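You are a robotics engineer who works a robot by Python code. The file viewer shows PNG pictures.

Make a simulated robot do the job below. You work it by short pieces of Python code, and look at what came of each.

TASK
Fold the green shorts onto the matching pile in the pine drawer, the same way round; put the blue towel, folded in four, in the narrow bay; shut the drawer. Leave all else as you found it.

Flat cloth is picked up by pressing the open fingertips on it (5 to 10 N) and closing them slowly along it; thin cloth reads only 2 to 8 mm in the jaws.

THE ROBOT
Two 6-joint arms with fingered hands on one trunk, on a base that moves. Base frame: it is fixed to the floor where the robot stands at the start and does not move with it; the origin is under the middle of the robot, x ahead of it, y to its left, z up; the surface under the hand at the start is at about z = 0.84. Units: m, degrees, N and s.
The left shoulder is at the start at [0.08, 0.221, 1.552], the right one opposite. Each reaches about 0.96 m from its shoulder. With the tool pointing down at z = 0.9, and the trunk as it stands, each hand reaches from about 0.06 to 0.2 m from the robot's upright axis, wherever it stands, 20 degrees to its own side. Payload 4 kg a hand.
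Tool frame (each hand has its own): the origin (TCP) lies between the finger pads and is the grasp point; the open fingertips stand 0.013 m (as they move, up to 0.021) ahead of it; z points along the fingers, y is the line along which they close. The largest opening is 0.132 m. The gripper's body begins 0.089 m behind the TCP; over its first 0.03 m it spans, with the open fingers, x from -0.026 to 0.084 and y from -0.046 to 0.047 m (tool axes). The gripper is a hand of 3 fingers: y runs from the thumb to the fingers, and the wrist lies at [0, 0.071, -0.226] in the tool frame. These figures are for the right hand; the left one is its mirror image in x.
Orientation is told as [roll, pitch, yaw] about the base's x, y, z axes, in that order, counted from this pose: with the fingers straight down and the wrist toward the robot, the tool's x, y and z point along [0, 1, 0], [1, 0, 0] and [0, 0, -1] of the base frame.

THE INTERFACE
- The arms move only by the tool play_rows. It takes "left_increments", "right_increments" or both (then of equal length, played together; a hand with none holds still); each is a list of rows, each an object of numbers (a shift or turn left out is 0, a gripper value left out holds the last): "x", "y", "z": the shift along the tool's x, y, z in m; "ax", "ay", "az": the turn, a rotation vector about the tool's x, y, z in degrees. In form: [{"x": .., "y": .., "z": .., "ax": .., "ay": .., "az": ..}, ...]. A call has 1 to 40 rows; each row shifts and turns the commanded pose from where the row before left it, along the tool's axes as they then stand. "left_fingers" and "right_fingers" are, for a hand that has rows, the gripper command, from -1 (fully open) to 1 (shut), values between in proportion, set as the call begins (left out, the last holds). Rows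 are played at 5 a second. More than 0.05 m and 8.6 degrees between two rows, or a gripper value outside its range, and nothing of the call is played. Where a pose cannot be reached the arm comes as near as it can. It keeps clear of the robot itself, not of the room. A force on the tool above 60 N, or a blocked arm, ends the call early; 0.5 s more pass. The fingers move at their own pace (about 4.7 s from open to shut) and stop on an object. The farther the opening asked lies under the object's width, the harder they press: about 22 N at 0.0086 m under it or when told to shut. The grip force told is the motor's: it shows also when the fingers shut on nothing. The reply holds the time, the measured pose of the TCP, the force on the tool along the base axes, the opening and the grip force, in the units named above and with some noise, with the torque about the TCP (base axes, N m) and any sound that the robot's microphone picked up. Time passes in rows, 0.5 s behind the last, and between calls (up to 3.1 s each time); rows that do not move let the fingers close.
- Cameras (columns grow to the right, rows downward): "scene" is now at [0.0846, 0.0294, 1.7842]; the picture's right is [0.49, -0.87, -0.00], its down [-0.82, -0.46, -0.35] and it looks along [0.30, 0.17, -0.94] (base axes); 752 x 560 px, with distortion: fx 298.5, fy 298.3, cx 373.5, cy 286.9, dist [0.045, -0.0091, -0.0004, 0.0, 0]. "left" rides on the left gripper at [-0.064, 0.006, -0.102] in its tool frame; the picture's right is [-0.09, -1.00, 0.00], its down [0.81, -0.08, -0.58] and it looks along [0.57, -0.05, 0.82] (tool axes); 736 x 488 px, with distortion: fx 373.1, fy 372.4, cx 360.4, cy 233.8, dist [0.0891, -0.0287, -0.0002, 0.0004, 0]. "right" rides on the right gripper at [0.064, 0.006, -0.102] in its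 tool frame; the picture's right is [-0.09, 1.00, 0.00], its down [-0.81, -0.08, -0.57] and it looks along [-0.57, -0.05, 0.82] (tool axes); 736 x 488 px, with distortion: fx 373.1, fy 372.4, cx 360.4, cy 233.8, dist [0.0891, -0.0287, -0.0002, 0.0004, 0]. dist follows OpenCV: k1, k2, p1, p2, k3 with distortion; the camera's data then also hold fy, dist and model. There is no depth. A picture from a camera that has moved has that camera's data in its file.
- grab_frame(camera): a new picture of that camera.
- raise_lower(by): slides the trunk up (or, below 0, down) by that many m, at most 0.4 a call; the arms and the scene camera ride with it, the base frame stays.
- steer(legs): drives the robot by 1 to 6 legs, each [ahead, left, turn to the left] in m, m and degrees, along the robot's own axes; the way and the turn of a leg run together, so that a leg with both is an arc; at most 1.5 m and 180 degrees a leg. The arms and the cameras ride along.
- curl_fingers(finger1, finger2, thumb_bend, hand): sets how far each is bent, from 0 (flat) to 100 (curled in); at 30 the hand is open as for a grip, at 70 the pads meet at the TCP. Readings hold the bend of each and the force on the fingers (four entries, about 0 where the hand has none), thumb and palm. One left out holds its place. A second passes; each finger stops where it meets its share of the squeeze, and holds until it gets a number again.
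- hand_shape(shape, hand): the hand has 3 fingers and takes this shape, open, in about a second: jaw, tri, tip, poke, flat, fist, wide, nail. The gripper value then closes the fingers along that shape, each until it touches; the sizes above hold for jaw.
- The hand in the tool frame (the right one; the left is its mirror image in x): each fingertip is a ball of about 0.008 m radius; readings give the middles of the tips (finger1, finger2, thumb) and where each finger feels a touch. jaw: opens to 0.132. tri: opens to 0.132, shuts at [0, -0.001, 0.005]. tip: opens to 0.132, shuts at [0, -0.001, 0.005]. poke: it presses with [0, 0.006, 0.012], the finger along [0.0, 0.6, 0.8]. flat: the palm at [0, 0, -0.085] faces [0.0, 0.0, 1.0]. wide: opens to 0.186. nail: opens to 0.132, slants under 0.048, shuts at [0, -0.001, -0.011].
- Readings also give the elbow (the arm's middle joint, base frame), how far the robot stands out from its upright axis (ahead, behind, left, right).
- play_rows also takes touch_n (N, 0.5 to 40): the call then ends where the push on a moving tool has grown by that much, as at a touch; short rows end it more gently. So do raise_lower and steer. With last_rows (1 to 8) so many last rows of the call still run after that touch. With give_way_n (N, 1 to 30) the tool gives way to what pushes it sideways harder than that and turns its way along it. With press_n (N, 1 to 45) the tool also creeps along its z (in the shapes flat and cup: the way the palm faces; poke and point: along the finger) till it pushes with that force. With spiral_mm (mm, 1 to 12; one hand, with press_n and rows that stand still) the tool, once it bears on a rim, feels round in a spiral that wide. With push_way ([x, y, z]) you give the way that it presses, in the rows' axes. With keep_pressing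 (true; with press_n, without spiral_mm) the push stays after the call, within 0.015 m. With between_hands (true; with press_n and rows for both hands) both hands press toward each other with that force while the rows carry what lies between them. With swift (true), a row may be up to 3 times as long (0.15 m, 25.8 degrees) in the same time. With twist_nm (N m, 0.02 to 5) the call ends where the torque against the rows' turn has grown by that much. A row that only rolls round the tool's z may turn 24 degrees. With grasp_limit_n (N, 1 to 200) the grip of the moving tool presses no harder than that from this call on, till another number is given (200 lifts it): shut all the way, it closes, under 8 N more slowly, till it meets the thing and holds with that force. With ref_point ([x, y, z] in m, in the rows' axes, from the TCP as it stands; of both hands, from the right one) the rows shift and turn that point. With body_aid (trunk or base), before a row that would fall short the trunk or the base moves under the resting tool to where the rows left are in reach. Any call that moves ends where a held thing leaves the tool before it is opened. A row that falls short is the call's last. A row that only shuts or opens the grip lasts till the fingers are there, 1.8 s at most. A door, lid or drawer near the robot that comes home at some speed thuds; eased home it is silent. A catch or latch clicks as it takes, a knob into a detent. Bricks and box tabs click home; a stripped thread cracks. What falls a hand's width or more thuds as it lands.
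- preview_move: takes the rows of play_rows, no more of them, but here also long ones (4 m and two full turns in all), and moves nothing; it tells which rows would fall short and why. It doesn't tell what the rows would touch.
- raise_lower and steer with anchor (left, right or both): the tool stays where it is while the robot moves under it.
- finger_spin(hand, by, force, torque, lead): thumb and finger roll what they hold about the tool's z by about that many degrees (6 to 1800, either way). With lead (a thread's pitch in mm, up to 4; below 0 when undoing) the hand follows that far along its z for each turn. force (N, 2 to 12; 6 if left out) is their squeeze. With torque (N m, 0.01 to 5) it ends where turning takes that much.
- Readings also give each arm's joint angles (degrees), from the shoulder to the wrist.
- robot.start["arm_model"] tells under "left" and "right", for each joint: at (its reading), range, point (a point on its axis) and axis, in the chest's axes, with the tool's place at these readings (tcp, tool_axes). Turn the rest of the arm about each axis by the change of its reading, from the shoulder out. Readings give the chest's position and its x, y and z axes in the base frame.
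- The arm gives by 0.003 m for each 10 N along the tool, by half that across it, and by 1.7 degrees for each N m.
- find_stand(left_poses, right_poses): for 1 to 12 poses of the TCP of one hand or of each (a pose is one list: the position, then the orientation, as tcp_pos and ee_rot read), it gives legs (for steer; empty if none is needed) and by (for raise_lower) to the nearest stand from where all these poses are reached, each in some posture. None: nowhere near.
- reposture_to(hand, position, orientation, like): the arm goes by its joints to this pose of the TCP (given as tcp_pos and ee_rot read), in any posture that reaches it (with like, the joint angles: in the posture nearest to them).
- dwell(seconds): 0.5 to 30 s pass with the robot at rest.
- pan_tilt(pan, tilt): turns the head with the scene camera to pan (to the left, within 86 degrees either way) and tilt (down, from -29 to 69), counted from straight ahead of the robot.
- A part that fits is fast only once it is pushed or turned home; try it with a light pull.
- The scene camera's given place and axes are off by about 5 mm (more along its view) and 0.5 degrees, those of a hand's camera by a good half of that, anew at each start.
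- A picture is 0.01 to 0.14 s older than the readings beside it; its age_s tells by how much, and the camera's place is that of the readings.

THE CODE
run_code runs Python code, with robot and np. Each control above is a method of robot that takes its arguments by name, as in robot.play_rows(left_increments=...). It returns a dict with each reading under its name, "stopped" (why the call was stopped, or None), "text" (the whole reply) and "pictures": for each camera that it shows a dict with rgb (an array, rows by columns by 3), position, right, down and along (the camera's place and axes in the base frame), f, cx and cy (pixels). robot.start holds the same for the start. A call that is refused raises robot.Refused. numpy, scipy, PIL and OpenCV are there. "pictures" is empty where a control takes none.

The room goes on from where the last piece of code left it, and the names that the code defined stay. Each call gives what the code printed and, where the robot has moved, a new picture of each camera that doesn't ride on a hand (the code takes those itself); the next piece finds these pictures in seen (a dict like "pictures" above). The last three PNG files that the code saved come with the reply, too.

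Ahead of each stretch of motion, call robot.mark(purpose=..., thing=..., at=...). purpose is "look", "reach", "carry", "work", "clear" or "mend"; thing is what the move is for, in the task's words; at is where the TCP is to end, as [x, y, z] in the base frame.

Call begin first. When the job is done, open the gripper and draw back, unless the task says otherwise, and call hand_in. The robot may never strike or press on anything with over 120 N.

Request:
begin()

```text
The code runs in /workdir/runs/start0.
t: 0.0
left_tcp_pos: [0.514, 0.4456, 0.914]
left_ee_rot: [-0.1, 0.1, 0.0]
left_wrist_force: [0.0, 0.0, 0.0]
left_wrist_torque: [0.0, 0.0, 0.0]
left_gripper_width: 0.132
left_gripper_force: 0.0
left_shape: jaw
left_bend: [30.0, 30.0, 30.0]
left_finger forces: [0.0, 0.1, 0.0, 0.1, 0.0, 0.0]
left_fingertips: [[-0.0118, 0.0741, 0.0047], [0.0124, 0.0742, 0.0044], [-0.0004, -0.0748, 0.0037]]
left_joint angles: [24.1, 30.2, 0.0, 48.4, -16.7, -115.0, -26.1]
left_elbow: [0.282, 0.311, 1.247]
right_tcp_pos: [0.5639, -0.0577, 0.9298]
right_ee_rot: [-0.1, 0.1, 0.0]
right_wrist_force: [0.0, 0.0, 0.0]
right_wrist_torque: [0.0, 0.0, 0.0]
right_gripper_width: 0.132
right_gripper_force: 0.0
right_shape: jaw
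right_bend: [30.0, 30.0, 30.0]
right_finger forces: [0.0, 0.0, 0.1, 0.0, 0.1, 0.0]
right_fingertips: [[0.0122, 0.0738, 0.0049], [-0.0118, 0.0745, 0.0051], [0.0002, -0.0748, 0.0036]]
right_joint angles: [-16.4, 35.6, 0.0, 41.8, 11.6, -115.7, 17.8]
right_elbow: [0.319, -0.151, 1.2689]
trunk travel left (down, up): [-0.804, 0.036]
robot x, y, heading: [0.0016, -0.0024, -0.1]
stands out: [0.7, 0.29, 0.5, 0.31]
chest position: [0.0049, 0.0016, 1.5516]
chest axes: [[1.0, 0.0, -0.0032], [0.0, 1.0, -0.0011], [0.0032, 0.0011, 1.0]]
head pan, tilt: [29.3, 69.6]
at 0 s; pictures: scene
```

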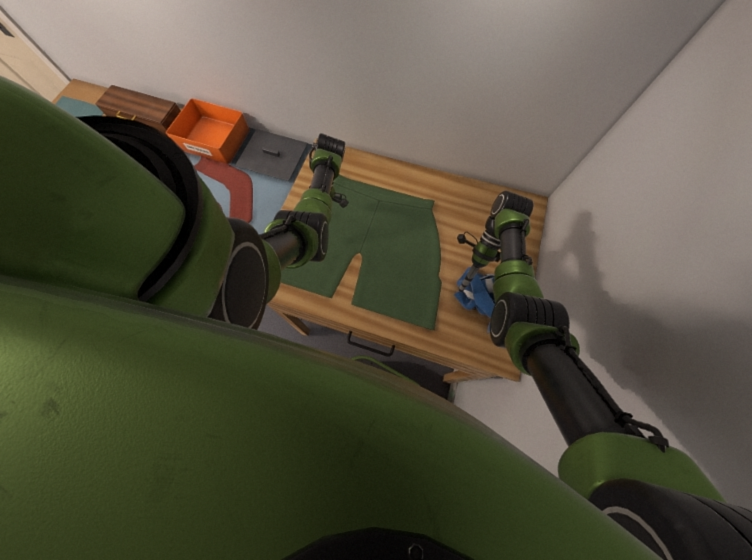

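```python
import json, os
from PIL import Image
print(robot.start.keys())
print(robot.start['text'] if 'text' in robot.start else '')
print(json.dumps(robot.start['arm_model'], default=lambda o:o.tolist() if hasattr(o,'tolist') else str(o)))
for k,v in robot.start['pictures'].items():
    print(k,{a:b for a,b in v.items() if a!='rgb'})
def save(p,name,scale=1):
    im=Image.fromarray(p['rgb'])
    if scale!=1: im=im.resize((int(im.width*scale),int(im.height*scale)),Image.LANCZOS)
    im.save(name)
P={}
for c in ['scene','left','right']:
    r=robot.grab_frame(camera=c)
    P[c+'0']=r['pictures'][c]
    print(c,{a:b for a,b in r['pictures'][c].items() if a!='rgb'})
    save(P[c+'0'],c+'0.png',2)
```

```text
dict_keys(['stopped', 'text', 't', 'left_tcp_pos', 'left_ee_rot', 'left_wrist_force', 'left_wrist_torque', 'left_gripper_width', 'left_gripper_force', 'left_shape', 'left_bend', 'left_finger forces', 'left_fingertips', 'left_joint angles', 'left_elbow', 'right_tcp_pos', 'right_ee_rot', 'right_wrist_force', 'right_wrist_torque', 'right_gripper_width', 'right_gripper_force', 'right_shape', 'right_bend', 'right_finger forces', 'right_fingertips', 'right_joint angles', 'right_elbow', 'trunk travel left (down, up)', 'robot x, y, heading', 'stands out', 'chest position', 'chest axes', 'head pan, tilt', 'pictures', 'arm_model'])
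t: 0.0
left_tcp_pos: [0.514, 0.4456, 0.914]
left_ee_rot: [-0.1, 0.1, 0.0]
left_wrist_force: [0.0, 0.0, 0.0]
left_wrist_torque: [0.0, 0.0, 0.0]
left_gripper_width: 0.132
left_gripper_force: 0.0
left_shape: jaw
left_bend: [30.0, 30.0, 30.0]
left_finger forces: [0.0, 0.1, 0.0, 0.1, 0.0, 0.0]
left_fingertips: [[-0.0118, 0.0741, 0.0047], [0.0124, 0.0742, 0.0044], [-0.0004, -0.0748, 0.0037]]
left_joint angles: [24.1, 30.2, 0.0, 48.4, -16.7, -115.0, -26.1]
left_elbow: [0.282, 0.311, 1.247]
right_tcp_pos: [0.5639, -0.0577, 0.9298]
right_ee_rot: [-0.1, 0.1, 0.0]
right_wrist_force: [0.0, 0.0, 0.0]
right_wrist_torque: [0.0, 0.0, 0.0]
right_gripper_width: 0.132
right_gripper_force: 0.0
right_shape: jaw
right_bend: [30.0, 30.0, 30.0]
right_finger forces: [0.0, 0.0, 0.1, 0.0, 0.1, 0.0]
right_fingertips: [[0.0122, 0.0738, 0.0049], [-0.0118, 0.0745, 0.0051], [0.0002, -0.0748, 0.0036]]
right_joint angles: [-16.4, 35.6, 0.0, 41.8, 11.6, -115.7, 17.8]
right_elbow: [0.319, -0.151, 1.2689]
trunk travel left (down, up): [-0.804, 0.036]
robot x, y, heading: [0.0016, -0.0024, -0.1]
stands out: [0.7, 0.29, 0.5, 0.31]
chest position: [0.0049, 0.0016, 1.5516]
chest axes: [[1.0, 0.0, -0.0032], [0.0, 1.0, -0.0011], [0.0032, 0.0011, 1.0]]
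head pan, tilt: [29.3, 69.6]
{"left": {"at": [24.06, 30.18, 0.0, 48.45, -16.75, -115.02, -26.12], "range": [[-107.0, 107.0], [-66.0, 124.0], [0.0, 0.0], [2.0, 147.0], [-164.0, 164.0], [-115.0, 115.0], [-172.0, 172.0]], "point": [[0.0748, 0.2191, 0.1042], [0.0751, 0.2192, 0.0006], [0.127, 0.2423, -0.0965], [0.2781, 0.3097, -0.3038], [0.3695, 0.3505, -0.3622], [0.5778, 0.4435, -0.4073], [0.5331, 0.4435, -0.4612]], "axis": [[-0.0032, -0.0011, 1.0], [0.4076, -0.9131, 0.0003], [0.0, 0.0, 0.0], [0.4076, -0.9131, 0.0003], [-0.8958, -0.3998, 0.194], [0.3393, -0.8973, -0.2824], [0.6389, -0.0005, 0.7693]], "slides": [false, false, false, false, false, false, false], "tcp": [0.5082, 0.4437, -0.6333], "tool_axes": [[-0.0008, 1.0, 0.0012], [1.0, 0.0008, 0.005], [0.005, 0.0012, -1.0]]}, "right": {"at": [-16.4, 35.58, 0.0, 41.85, 11.58, -115.7, 17.82], "range": [[-107.0, 107.0], [-66.0, 124.0], [0.0, 0.0], [2.0, 147.0], [-164.0, 164.0], [-115.0, 115.0], [-172.0, 172.0]], "point": [[0.0748, -0.2226, 0.1038], [0.0751, -0.2225, 0.0001], [0.1382, -0.2039, -0.0911], [0.3149, -0.1519, -0.2819], [0.4097, -0.124, -0.3424], [0.6276, -0.0598, -0.3923], [0.5829, -0.0598, -0.4462]], "axis": [[0.0032, 0.0011, -1.0], [0.2823, -0.9593, -0.0001], [0.0, 0.0, 0.0], [0.2823, -0.9593, -0.0001], [0.937, 0.2758, -0.2144], [0.2352, -0.9519, -0.1963], [-0.639, 0.0007, -0.7692]], "slides": [false, false, false, false, false, false, false], "tcp": [0.558, -0.0597, -0.6183], "tool_axes": [[0.0001, 1.0, 0.0008], [1.0, -0.0001, 0.0049], [0.0049, 0.0008, -1.0]]}}
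scene {'position': array([0.0846, 0.0294, 1.7842]), 'right': array([ 4.897e-01, -8.719e-01, -6.000e-04]), 'down': array([-0.8183, -0.4593, -0.3454]), 'along': array([ 0.3009,  0.1697, -0.9384]), 'f': 298.5, 'cx': 373.5, 'cy': 286.9, 'fy': 298.3, 'dist': array([ 0.045 , -0.0091, -0.0004,  0.    ,  0.    ]), 'model': 'radial', 'age_s': 0.031}
right {'position': array([0.5705, 0.0058, 1.0316]), 'right': array([ 0.9958, -0.0917, -0.0017]), 'down': array([-0.0741, -0.8148,  0.575 ]), 'along': array([-0.0542, -0.5724, -0.8181]), 'f': 373.1, 'cx': 360.4, 'cy': 233.8, 'fy': 372.4, 'dist': array([ 0.0891, -0.0287, -0.0002,  0.0004,  0.    ]), 'model': 'radial', 'age_s': 0.036}
left {'position': array([0.5192, 0.3809, 1.0157]), 'right': array([-0.9955, -0.0945,  0.0017]), 'down': array([-0.0762,  0.814 ,  0.5759]), 'along': array([-0.0557,  0.5732, -0.8175]), 'f': 373.1, 'cx': 360.4, 'cy': 233.8, 'fy': 372.4, 'dist': array([ 0.0891, -0.0287, -0.0002,  0.0004,  0.    ]), 'model': 'radial', 'age_s': 0.019}
scene {'position': array([0.0846, 0.0294, 1.7842]), 'right': array([ 4.897e-01, -8.719e-01, -6.000e-04]), 'down': array([-0.8183, -0.4593, -0.3454]), 'along': array([ 0.3009,  0.1697, -0.9384]), 'f': 298.5, 'cx': 373.5, 'cy': 286.9, 'fy': 298.3, 'dist': array([ 0.045 , -0.0091, -0.0004,  0.    ,  0.    ]), 'model': 'radial', 'age_s': 0.031}
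left {'position': array([0.5192, 0.3809, 1.0157]), 'right': array([-0.9955, -0.0945,  0.0017]), 'down': array([-0.0762,  0.814 ,  0.5759]), 'along': array([-0.0557,  0.5732, -0.8175]), 'f': 373.1, 'cx': 360.4, 'cy': 233.8, 'fy': 372.4, 'dist': array([ 0.0891, -0.0287, -0.0002,  0.0004,  0.    ]), 'model': 'radial', 'age_s': 0.019}
right {'position': array([0.5705, 0.0058, 1.0316]), 'right': array([ 0.9958, -0.0917, -0.0017]), 'down': array([-0.0741, -0.8148,  0.575 ]), 'along': array([-0.0542, -0.5724, -0.8181]), 'f': 373.1, 'cx': 360.4, 'cy': 233.8, 'fy': 372.4, 'dist': array([ 0.0891, -0.0287, -0.0002,  0.0004,  0.    ]), 'model': 'radial', 'age_s': 0.036}
at 0 s; pictures: scene0.png, left0.png, right0.png
```

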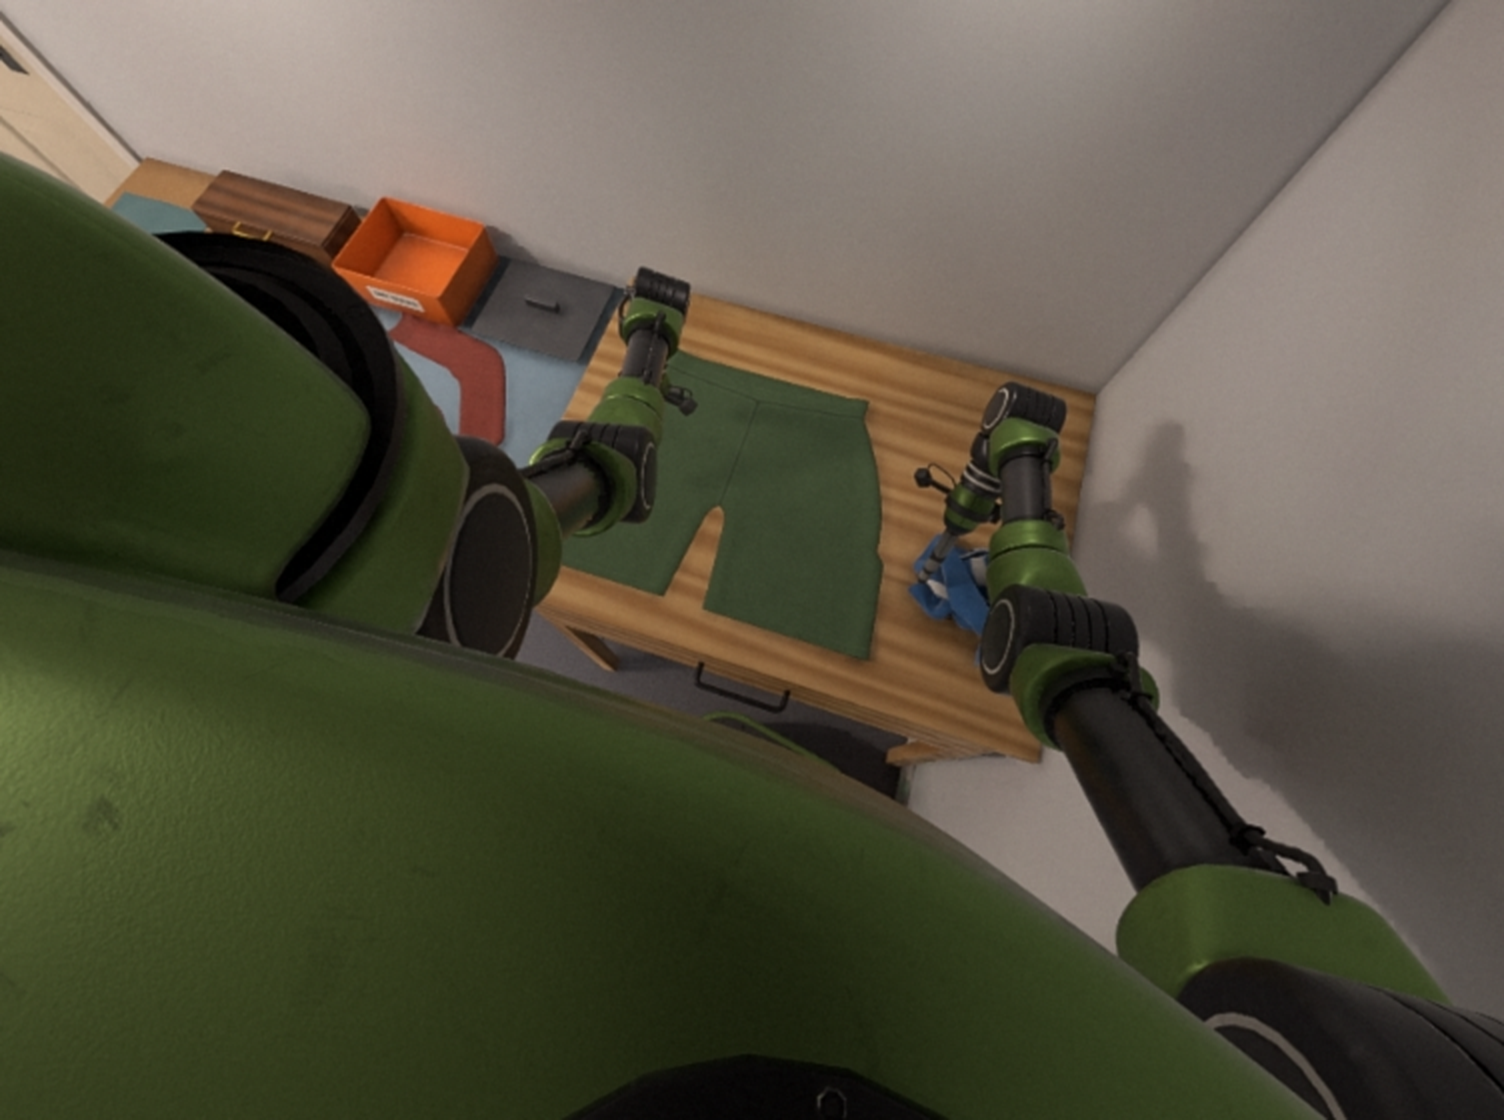

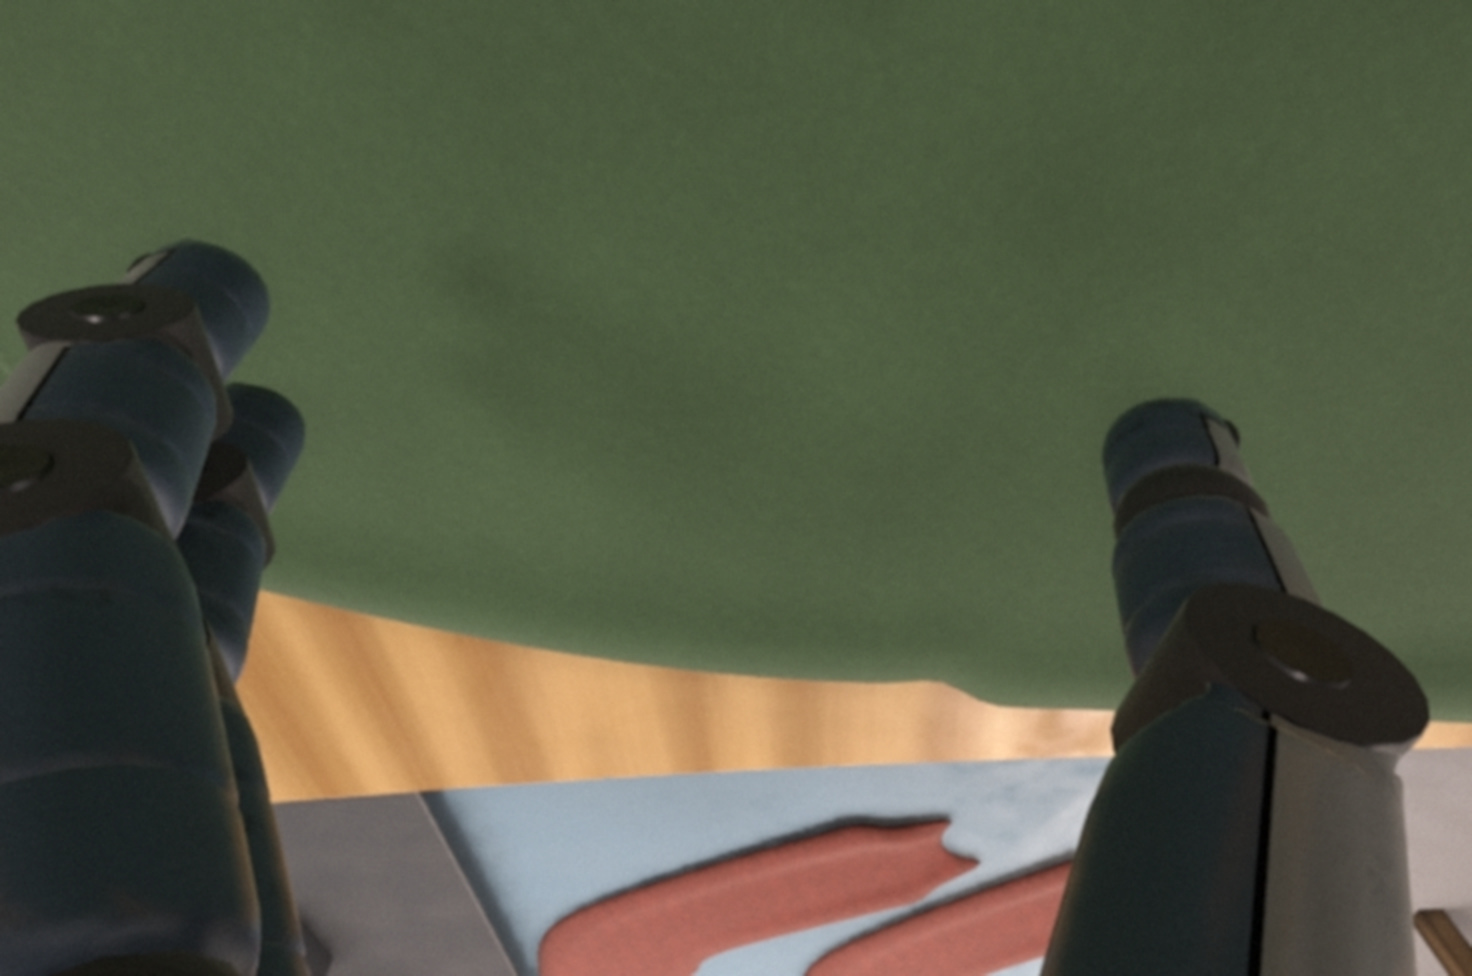

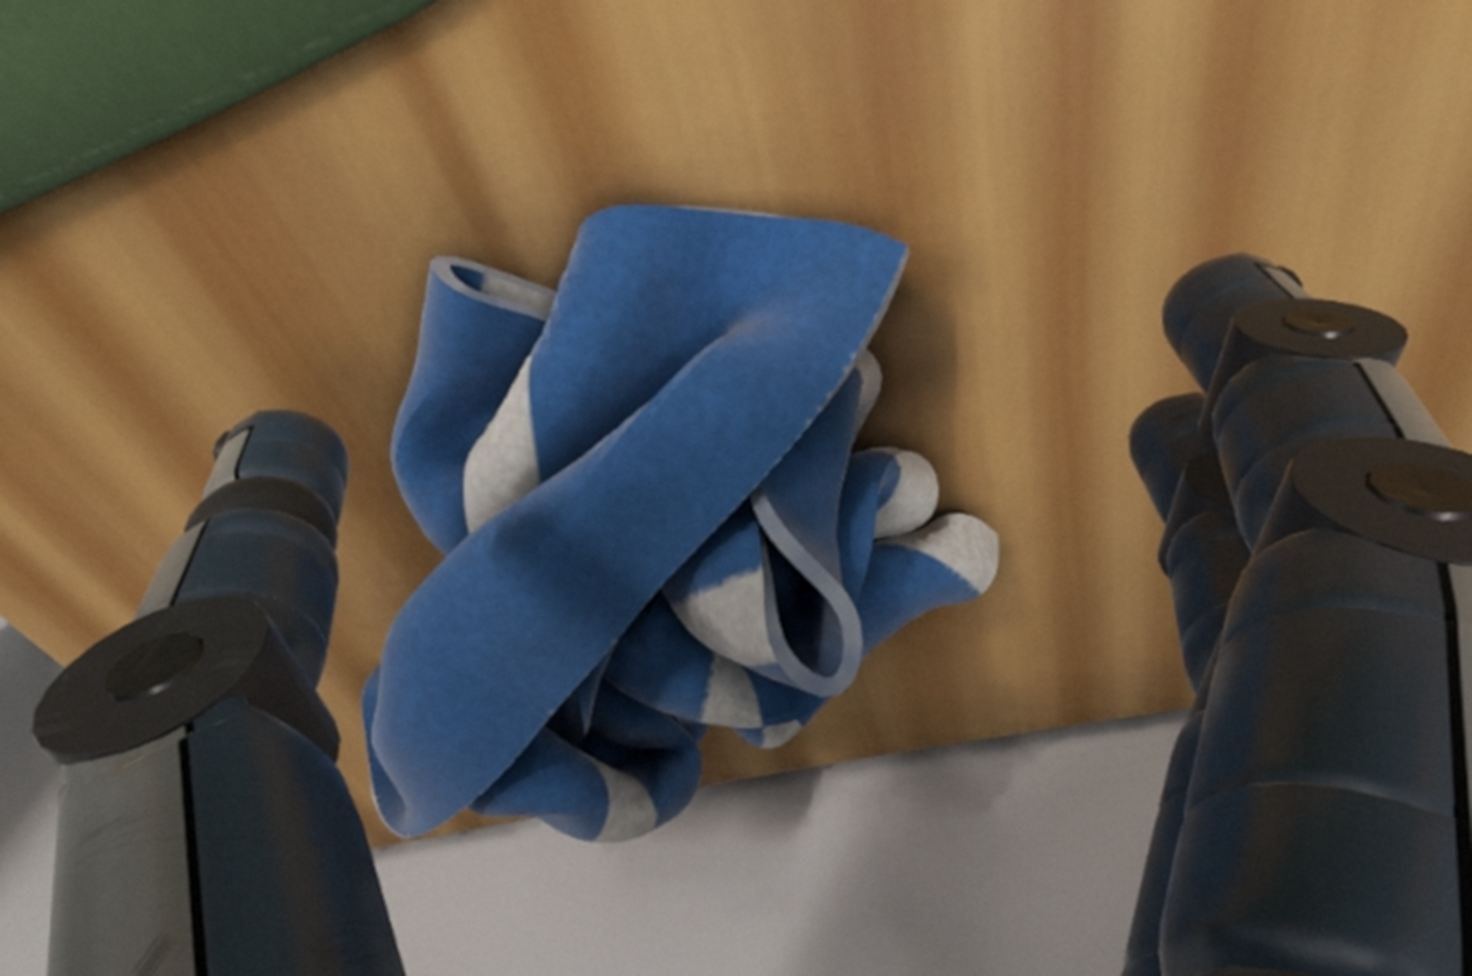

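```python
import cv2
from scipy.spatial.transform import Rotation as Rot
from PIL import ImageDraw
def camK(p):
    return np.array([[p['f'],0,p['cx']],[0,p.get('fy',p['f']),p['cy']],[0,0,1.]]), np.array(p['dist'],float)
def camR(p):
    return np.array([p['right'],p['down'],p['along']],float)
def proj(p,X):
    X=np.atleast_2d(np.array(X,float)); K,d=camK(p)
    Y=(X-p['position'])@camR(p).T
    x=Y[:,0]/Y[:,2]; y=Y[:,1]/Y[:,2]; r2=x*x+y*y
    k=1+d[0]*r2+d[1]*r2*r2+d[4]*r2**3
    xd=x*k+2*d[2]*x*y+d[3]*(r2+2*x*x); yd=y*k+d[2]*(r2+2*y*y)+2*d[3]*x*y
    uv=np.stack([K[0,0]*xd+K[0,2],K[1,1]*yd+K[1,2]],1)
    uv[(Y[:,2]<=0)|(r2>3.0)]=-1e4
    return uv
def ray(p,u,v):
    K,d=camK(p)
    n=cv2.undistortPointsIter(np.array([[[u,v]]],float),K,d,None,None,(cv2.TERM_CRITERIA_COUNT|cv2.TERM_CRITERIA_EPS,50,1e-10))[0,0]
    r=np.array([n[0],n[1],1.])@camR(p); return r/np.linalg.norm(r)
def onz(p,u,v,z,s=1):
    if s!=1: u=(u+.5)/s-.5; v=(v+.5)/s-.5
    r=ray(p,u,v); return p['position']+r*(z-p['position'][2])/r[2]
def onx(p,u,v,x,s=1):
    if s!=1: u=(u+.5)/s-.5; v=(v+.5)/s-.5
    r=ray(p,u,v); return p['position']+r*(x-p['position'][0])/r[0]
def tri(obs):
    A=np.zeros((3,3));b=np.zeros(3);L=[]
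    for p,u,v,s in obs:
        r=ray(p,(u+.5)/s-.5,(v+.5)/s-.5);M=np.eye(3)-np.outer(r,r);A+=M;b+=M@p['position'];L.append((M,p['position']))
    X=np.linalg.solve(A,b); return X,[round(float(np.linalg.norm(M@(X-o))),4) for M,o in L]
def ortho(p,z,xr,yr,name=None,res=0.001,grid=0.05,marks=(),gain=1.0):
    xs=np.arange(xr[1],xr[0],-res); ys=np.arange(yr[1],yr[0],-res)
    X,Y=np.meshgrid(xs,ys,indexing='ij')
    uv=proj(p,np.stack([X.ravel(),Y.ravel(),np.full(X.size,z)],1)).astype(np.float32)
    im=cv2.remap(p['rgb'],uv[:,0].reshape(X.shape),uv[:,1].reshape(X.shape),cv2.INTER_CUBIC)
    if gain!=1: im=np.clip(im.astype(float)*gain,0,255).astype(np.uint8)
    raw=im.copy()
    im=Image.fromarray(im); d=ImageDraw.Draw(im,'RGBA')
    if grid:
        for x in np.arange(np.ceil(xr[0]/grid)*grid,xr[1],grid):
            r=(xr[1]-x)/res; d.line([(0,r),(im.width,r)],fill=(255,255,255,60)); d.text((2,r-11),'%.2f'%x,fill=(255,255,0,255))
        for y in np.arange(np.ceil(yr[0]/grid)*grid,yr[1],grid):
            c=(yr[1]-y)/res; d.line([(c,0),(c,im.height)],fill=(255,255,255,60)); d.text((c+2,2),'%.2f'%y,fill=(255,255,0,255))
    for m in marks:
        c=(yr[1]-m[1])/res; r=(xr[1]-m[0])/res; d.ellipse([c-3,r-3,c+3,r+3],fill=(255,0,0,255))
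    if name: im.save(name)
    return raw
def crop(p,box,name,s=4,gain=1.0):
    im=Image.fromarray(np.clip(p['rgb'].astype(float)*gain,0,255).astype(np.uint8)).crop(box); im=im.resize((im.width*s,im.height*s),Image.BICUBIC); im.save(name)
np.set_printoptions(precision=4,suppress=True)
ortho(P['scene0'],0.84,(0.2,1.1),(-0.45,0.9),'o.png')
```

```text
at 0 s; pictures: o.png
```

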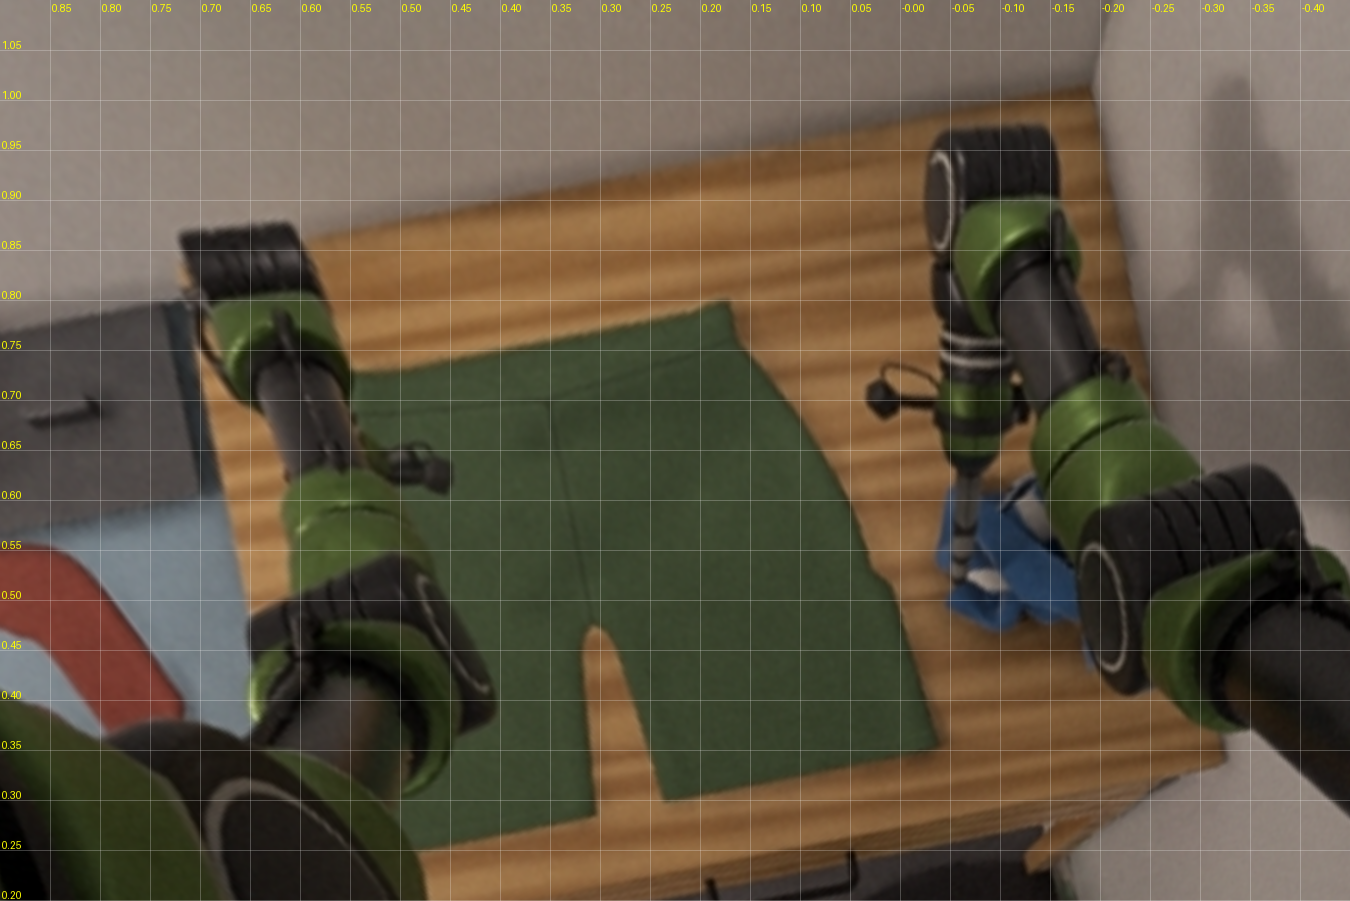

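```python
AM=robot.start['arm_model']
R0=np.array([[0,1,0],[1,0,0],[0,0,-1.]]).T
def rpy2R(rpy): return Rot.from_euler('xyz',rpy,degrees=True).as_matrix()@R0
def R2rpy(R): return Rot.from_matrix(R@R0.T).as_euler('xyz',degrees=True)
def rodr(a,t):
    K=np.array([[0,-a[2],a[1]],[a[2],0,-a[0]],[-a[1],a[0],0]]); return np.eye(3)+np.sin(t)*K+(1-np.cos(t))*K@K
JI=[0,1,3,4,5,6]
def fk(h,q,full=False):
    m=AM[h]; R=np.eye(3); t=np.zeros(3); pts=[];axs=[]
    for j in JI:
        a=np.array(m['axis'][j],float); a/=np.linalg.norm(a); c=np.array(m['point'][j])
        pts.append(R@c+t); axs.append(R@a)
        Rj=rodr(a,np.radians(q[j]-m['at'][j])); tj=c-Rj@c
        t=R@tj+t; R=R@Rj
    p=R@np.array(m['tcp'])+t; Rt=R@np.array(m['tool_axes']).T
    return (p,Rt,np.array(pts),np.array(axs)) if full else (p,Rt)
def ik(h,p,R,q0,it=60):
    q=np.array(q0,float); rg=np.array(AM[h]['range'])
    for i in range(it):
        pp,RR,pts,axs=fk(h,q,True)
        e=np.r_[p-pp,0.3*Rot.from_matrix(R@RR.T).as_rotvec()]
        if np.linalg.norm(e)<2e-4: break
        J=np.r_[np.cross(axs,pp-pts).T,0.3*axs.T]
        dq=J.T@np.linalg.solve(J@J.T+1e-4*np.eye(6),e)
        mx=np.abs(dq).max()
        if mx>0.3: dq*=0.3/mx
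        q[JI]+=np.degrees(dq); q=np.clip(q,rg[:,0],rg[:,1])
    return q,float(np.linalg.norm(e))
for h in ['left','right']:
    q=AM[h]['at']; p,R,pts,axs=fk(h,q,True)
    print(h,np.linalg.norm(pts[2]-pts[1]),np.linalg.norm(pts[4]-pts[2]))
p=P['scene0']
for nm,(u,v) in dict(FR=(1040,762),BR=(1097,393),BL=(632,280),FL=(535,610)).items(): print(nm,onz(p,u,v,0.84,2))
crop(p,(250,290,560,420),'c.png',5,1.5)
```

```text
left 0.37690663300080035 0.344143545631761
right 0.37684532636082935 0.34416835996355044
FR [ 0.3405 -0.3266  0.84  ]
BR [ 1.0189 -0.1908  0.84  ]
BL [0.8278 0.7164 0.84  ]
FL [0.1622 0.4735 0.84  ]
at 0 s; pictures: c.png
```

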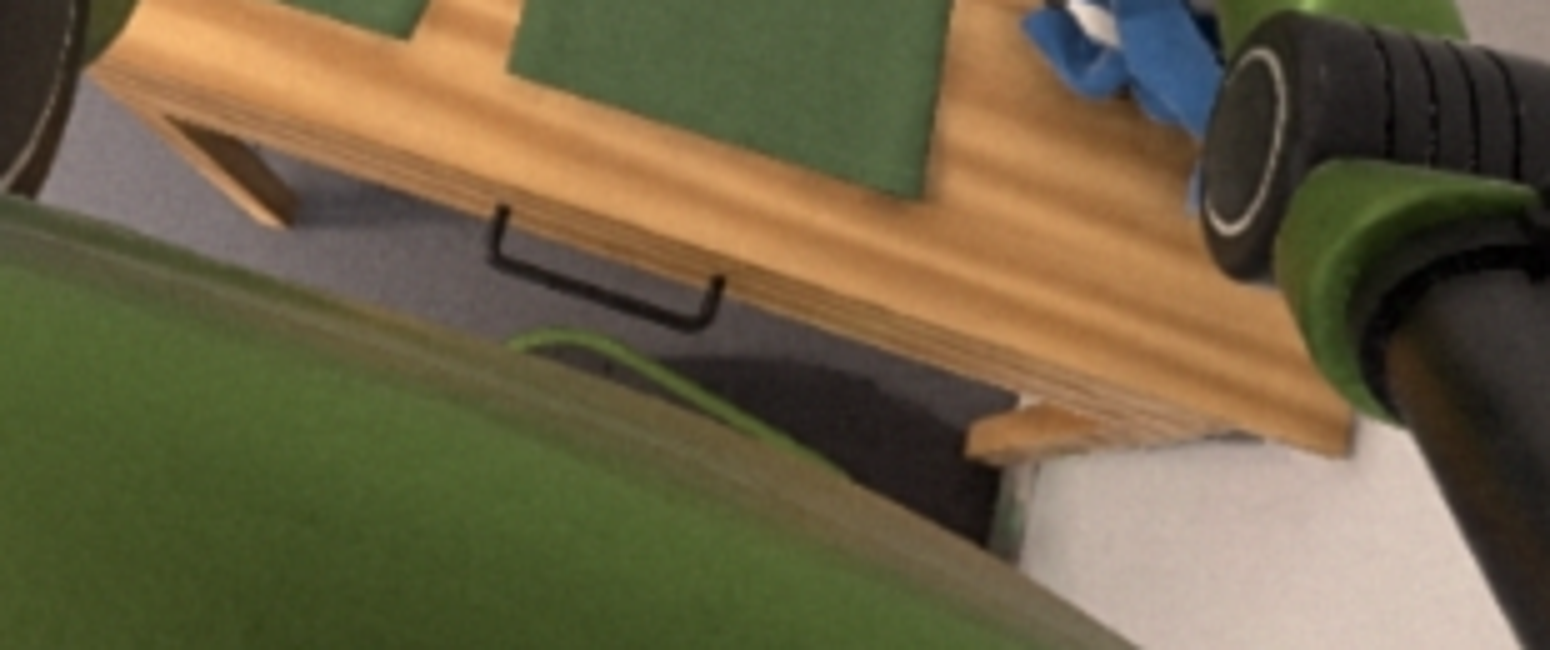

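```python
def ik_any(h,p,R,seeds=None):
    sg=1 if h=='left' else -1
    best=None
    for s in seeds or [[0,30,0,60,0,-60,0],[0,30,0,60,0,-60,sg*120],[0,30,0,60,0,-60,-sg*120]]:
        q,e=ik(h,p,R,s,40)
        if best is None or e<best[1]: best=(q,e)
        if e<1e-3: break
    return best
for chest in [1.55,1.40,1.28]:
    for yaw in [0,-45,-90,-135,-180,90]:
        s=''
        for x in np.arange(0.25,0.96,0.1):
            q,e=ik_any('right',np.array([x,-0.15,0.845-chest]),rpy2R([0,0,yaw]))
            s+=' %.2f:'%x+(('%4d/%4d/%4d'%(q[4],q[5],q[6])) if e<1e-3 else '      ---     ')
        print(chest,yaw,s)
```

```text
1.55 0  0.25:      ---      0.35:      ---      0.45:   6/-114/   9 0.55:      ---      0.65:      ---      0.75:      ---      0.85:      ---      0.95:      ---     
1.55 -45  0.25:  30/-102/  50 0.35:  30/-105/  50 0.45:  29/-103/  48 0.55:  28/ -93/  41 0.65:      ---      0.75:      ---      0.85:      ---      0.95:      ---     
1.55 -90  0.25:  41/ -77/  79 0.35:  40/ -80/  82 0.45:  40/ -81/  82 0.55:  41/ -76/  78 0.65:      ---      0.75:      ---      0.85:      ---      0.95:      ---     
1.55 -135  0.25:  33/ -41/ 124 0.35:  32/ -48/ 124 0.45:  32/ -51/ 124 0.55:  34/ -49/ 121 0.65:  42/ -40/ 110 0.75:      ---      0.85:      ---      0.95:      ---     
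1.55 -180  0.25: -33/ -41/-124 0.35: -19/ -39/-149 0.45: -13/ -40/-159 0.55: -10/ -38/-163 0.65: -11/ -28/-164 0.75:      ---      0.85:      ---      0.95:      ---     
1.55 90  0.25: -30/-102/ -50 0.35: -35/ -98/ -61 0.45: -36/ -93/ -66 0.55: -38/ -85/ -64 0.65:      ---      0.75:      ---      0.85:      ---      0.95:      ---     
1.4 0  0.25:      ---      0.35:      ---      0.45:      ---      0.55:      ---      0.65:      ---      0.75:      ---      0.85:      ---      0.95:      ---     
1.4 -45  0.25:      ---      0.35:      ---      0.45:      ---      0.55:      ---      0.65:  29/-107/  49 0.75:      ---      0.85:      ---      0.95:      ---     
1.4 -90  0.25:  40/ -95/  95 0.35:  40/ -99/  98 0.45:  40/-100/  99 0.55:  40/ -97/  96 0.65:  39/ -90/  90 0.75:      ---      0.85:      ---      0.95:      ---     
1.4 -135  0.25:  24/ -60/ 139 0.35:  25/ -70/ 138 0.45:  26/ -73/ 138 0.55:  26/ -72/ 136 0.65:  28/ -67/ 133 0.75:  32/ -53/ 123 0.85:      ---      0.95:      ---     
1.4 -180  0.25: -24/ -60/-138 0.35: -13/ -62/-158 0.45:  -9/ -65/-165 0.55:  -7/ -63/-168 0.65:  -6/ -58/-170 0.75:  -6/ -45/-170 0.85:      ---      0.95:      ---     
1.4 90  0.25:      ---      0.35:      ---      0.45: -40/-113/ -82 0.55: -40/-107/ -82 0.65: -38/ -97/ -78 0.75:      ---      0.85:      ---      0.95:      ---     
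1.28 0  0.25:      ---      0.35:      ---      0.45:      ---      0.55:      ---      0.65:      ---      0.75:      ---      0.85:      ---      0.95:      ---     
1.28 -45  0.25:      ---      0.35:      ---      0.45:      ---      0.55:      ---      0.65:      ---      0.75:      ---      0.85:      ---      0.95:      ---     
1.28 -90  0.25:      ---      0.35:      ---      0.45:      ---      0.55:  43/-111/ 109 0.65:  41/-105/ 103 0.75:  39/ -90/  90 0.85:      ---      0.95:      ---     
1.28 -135  0.25:      ---      0.35:  24/ -90/ 148 0.45:  24/ -92/ 147 0.55:  25/ -90/ 145 0.65:  25/ -83/ 141 0.75:  27/ -73/ 136 0.85:      ---      0.95:      ---     
1.28 -180  0.25:      ---      0.35: -12/ -85/-163 0.45:  -8/ -86/-169 0.55:  -6/ -83/-171 0.65:      ---      0.75:      ---      0.85:      ---      0.95:      ---     
1.28 90  0.25:      ---      0.35:      ---      0.45:      ---      0.55:      ---      0.65: -42/-112/ -91 0.75: -38/ -90/ -75 0.85:      ---      0.95:      ---
at 0 s; pictures: none, as the robot has not moved
```

```python
crop(P['scene0'],(440,250,520,340),'c.png',10,1.6)
ortho(P['right0'],0.86,(0.35,0.75),(-0.3,0.05),'o.png',res=0.0005)
```

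```text
at 0 s; pictures: c.png, o.png
```

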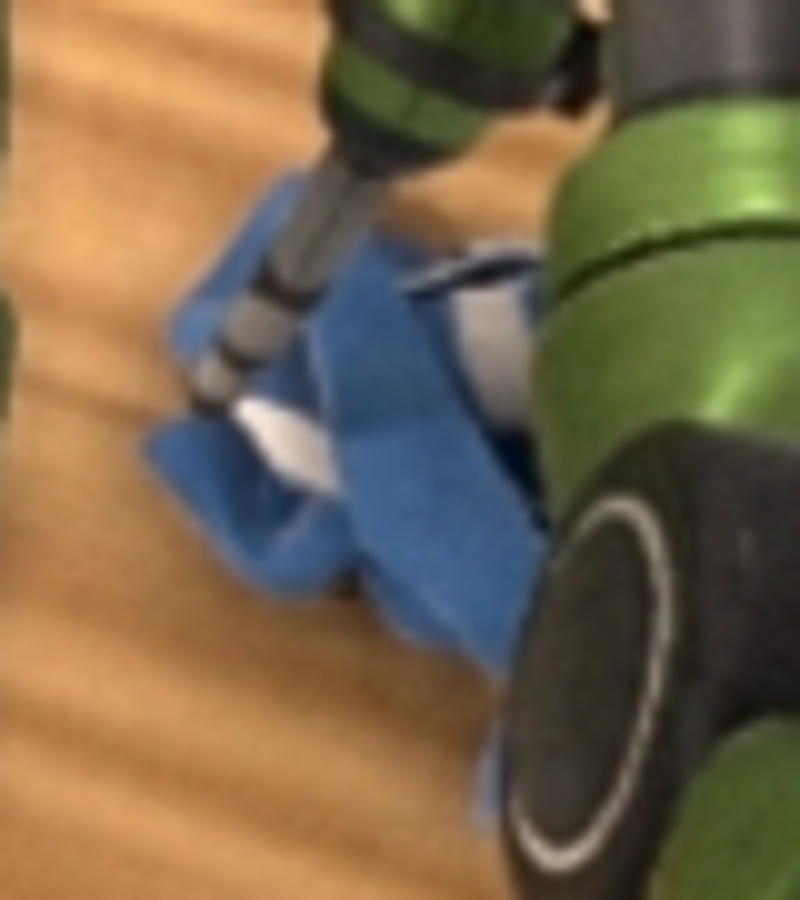

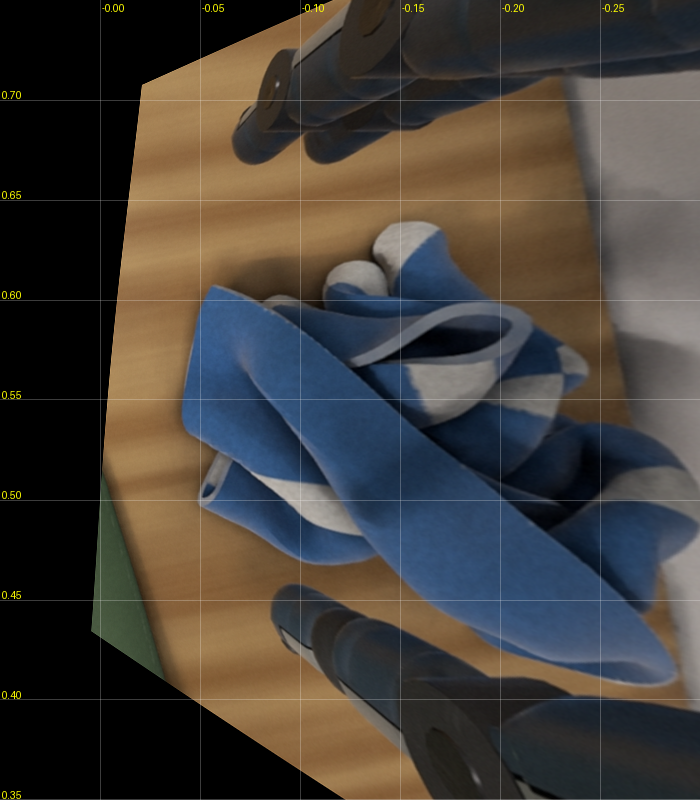

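```python
TH=np.radians(11.3); TO=np.array([0.3405,-0.3266,0.0])
RT=Rot.from_euler('z',TH).as_matrix()
def T2B(p): return RT@np.array(p,float)+TO
def B2T(p): return RT.T@(np.array(p,float)-TO)
def Tcam(p):
    q=dict(p); q['position']=B2T(p['position'])
    for k in ['right','down','along']: q[k]=RT.T@np.array(p[k])
    return q
S={'r':robot.start}
def upd(r):
    S['r']=r; return r
def pose(h):
    r=S['r']; return B2T(r[h+'_tcp_pos']), RT.T@rpy2R(r[h+'_ee_rot'])
def TR(rpy): return rpy2R(rpy)   # orientation given in the table frame
def show(hs=('left','right')):
    r=S['r']
    b=r['robot x, y, heading']; bt=B2T([b[0],b[1],0])
    print('t',r['t'],'stopped',r['stopped'],'| base uv',bt[:2],'hd %.1f'%(b[2]-np.degrees(TH)),'chest z %.3f'%r['chest position'][2])
    for h in hs:
        p,R=pose(h)
        print(' ',h,p,np.round(R2rpy(R),1),'F',np.round(RT.T@np.array(r[h+'_wrist_force']),1),'w',r[h+'_gripper_width'],'g',r[h+'_gripper_force'],'ff',r[h+'_finger forces'],'q',r[h+'_joint angles'])
    for l in r['text'].split('\n'):
        if any(w in l.lower() for w in ['sound','heard','short','note','thud','click']): print('  >>',l)
def grab(c,key=None):
    r=robot.grab_frame(camera=c); p=Tcam(r['pictures'][c])
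    if key: P[key]=p
    return p
def mark(purpose,thing,at): robot.mark(purpose=purpose,thing=thing,at=[float(x) for x in T2B(at)])
for k in ['scene0','left0','right0']: P[k+'T']=Tcam(P[k])
robot.mark(purpose='reach',thing='pine drawer',at=[0.147,0.05,0.93])
r=upd(robot.steer(legs=[[-0.415,0.037,11.3]])); print(r['text'])
r=upd(robot.pan_tilt(pan=0,tilt=50)); show()
save(grab('scene','s1'),'s.png',2)
```

```text
t: 3.1
left_tcp_pos: [-0.0021, 0.5366, 0.9145]
left_ee_rot: [-0.1, 0.1, 12.0]
left_wrist_force: [0.2, -0.1, -1.0]
left_wrist_torque: [0.03, 0.06, 0.01]
left_gripper_width: 0.132
left_gripper_force: 0.1
left_shape: jaw
left_bend: [30.0, 30.0, 30.0]
left_finger forces: [0.0, 0.1, 0.1, 0.0, 0.1, 0.0]
left_fingertips: [[-0.0118, 0.0741, 0.0047], [0.0124, 0.0742, 0.0044], [-0.0004, -0.0748, 0.0037]]
left_joint angles: [24.1, 30.1, 0.0, 48.5, -16.7, -115.1, -26.2]
left_elbow: [-0.2, 0.357, 1.247]
right_tcp_pos: [0.1507, 0.0547, 0.9304]
right_ee_rot: [-0.1, 0.1, 12.0]
right_wrist_force: [-0.1, 0.9, -0.1]
right_wrist_torque: [-0.13, -0.02, 0.01]
right_gripper_width: 0.132
right_gripper_force: 0.1
right_shape: jaw
right_bend: [30.0, 30.0, 30.0]
right_finger forces: [0.0, 0.0, 0.1, 0.0, 0.0, 0.0]
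right_fingertips: [[0.0122, 0.0738, 0.0049], [-0.0118, 0.0745, 0.0051], [0.0002, -0.0748, 0.0036]]
right_joint angles: [-16.5, 35.5, 0.0, 41.9, 11.6, -115.8, 17.9]
right_elbow: [-0.068, -0.087, 1.269]
trunk travel left (down, up): [-0.804, 0.036]
robot x, y, heading: [-0.4137, -0.005, 12.0]
stands out: [0.7, 0.29, 0.5, 0.31]
chest position: [-0.4086, -0.0031, 1.5516]
chest axes: [[0.9783, 0.207, -0.0017], [-0.207, 0.9783, -0.0012], [0.0014, 0.0015, 1.0]]
head pan, tilt: [29.3, 69.6]
t 4.4 stopped None | base uv [-0.6765  0.4631] hd 0.7 chest z 1.552
  left [-0.1651  0.9135  0.9141] [-0.1  0.1  0.7] F [-0.5 -0.1  0. ] w 0.132 g 0.0 ff [0.1, 0.0, 0.0, 0.1, 0.0, 0.0] q [24.1, 30.2, 0.0, 48.4, -16.7, -115.1, -26.2]
  right [-0.1104  0.4109  0.9295] [-0.1  0.1  0.6] F [-0.   0.4  0. ] w 0.132 g 0.0 ff [0.0, 0.0, 0.0, 0.0, 0.1, 0.0] q [-16.5, 35.5, 0.0, 42.0, 11.6, -115.8, 17.9]
at 4 s; pictures: scene, s.png
```

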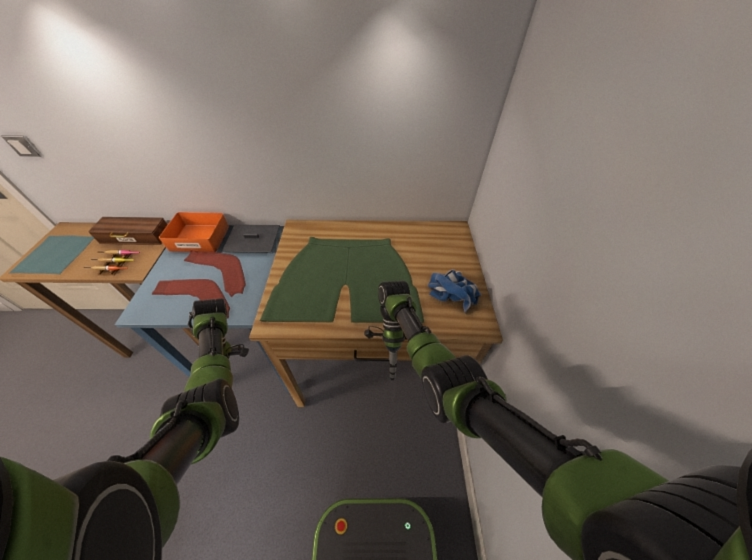

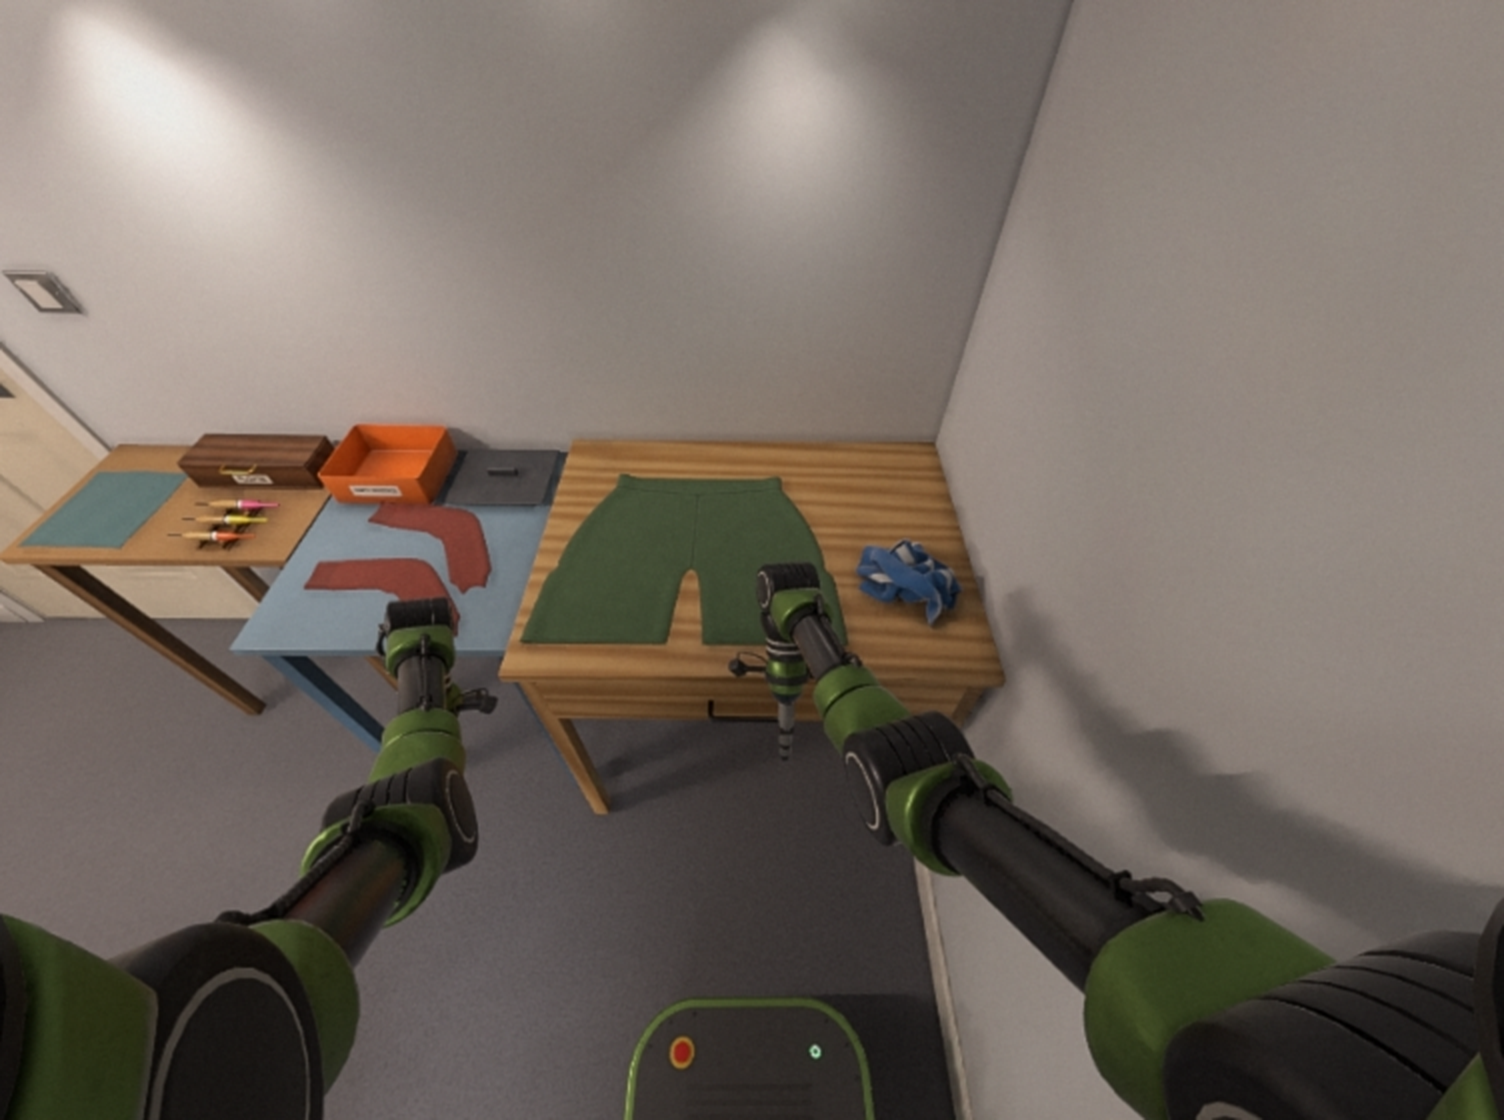

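```python
p0=P['scene0T'];p1=P['s1']
crop(p1,(240,320,510,380),'c.png',6,1.6)
ortho(p1,0.84,(-0.1,0.75),(-0.1,1.05),'o.png',gain=1.2)
# handle left corner: crop c (250,290) x5 at (495,262); 
print('handle L corner',tri([(p0,250*5+495,290*5+262,5),(p1,711,716,2)]))
print('handle L root',tri([(p0,250*5+504,290*5+207,5),(p1,711,702,2)]))
print('FR',tri([(p0,1040,762,2),(p1,1004,682,2)]))
print('BR',tri([(p0,1097,393,2),(p1,936,443,2)]))
print('waist R',tri([(p0,868,401,2),(p1,779,477,2)]))
print('hem inner L',tri([(p0,663,595,2),(p1,666,643,2)]))
print('hem inner R',tri([(p0,704,609,2),(p1,703,644,2)]))
print('crotch',tri([(p0,719,506,2),(p1,692,569,2)]))
```

```text
handle L corner (array([-0.0404,  0.5371,  0.765 ]), [0.0024, 0.0024])
handle L root (array([-0.0002,  0.5433,  0.7458]), [0.001, 0.001])
FR (array([ 0.0009, -0.    ,  0.836 ]), [0.0016, 0.0016])
BR (array([ 0.6897, -0.0012,  0.8425]), [0.0024, 0.0024])
waist R (array([0.5298, 0.4009, 0.8646]), [0.0013, 0.0013])
hem inner L (array([0.0683, 0.6272, 0.849 ]), [0.0002, 0.0002])
hem inner R (array([0.0667, 0.5558, 0.8488]), [0.0006, 0.0006])
crotch (array([0.2472, 0.5903, 0.8572]), [0.0007, 0.0007])
at 4 s; pictures: c.png, o.png
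```

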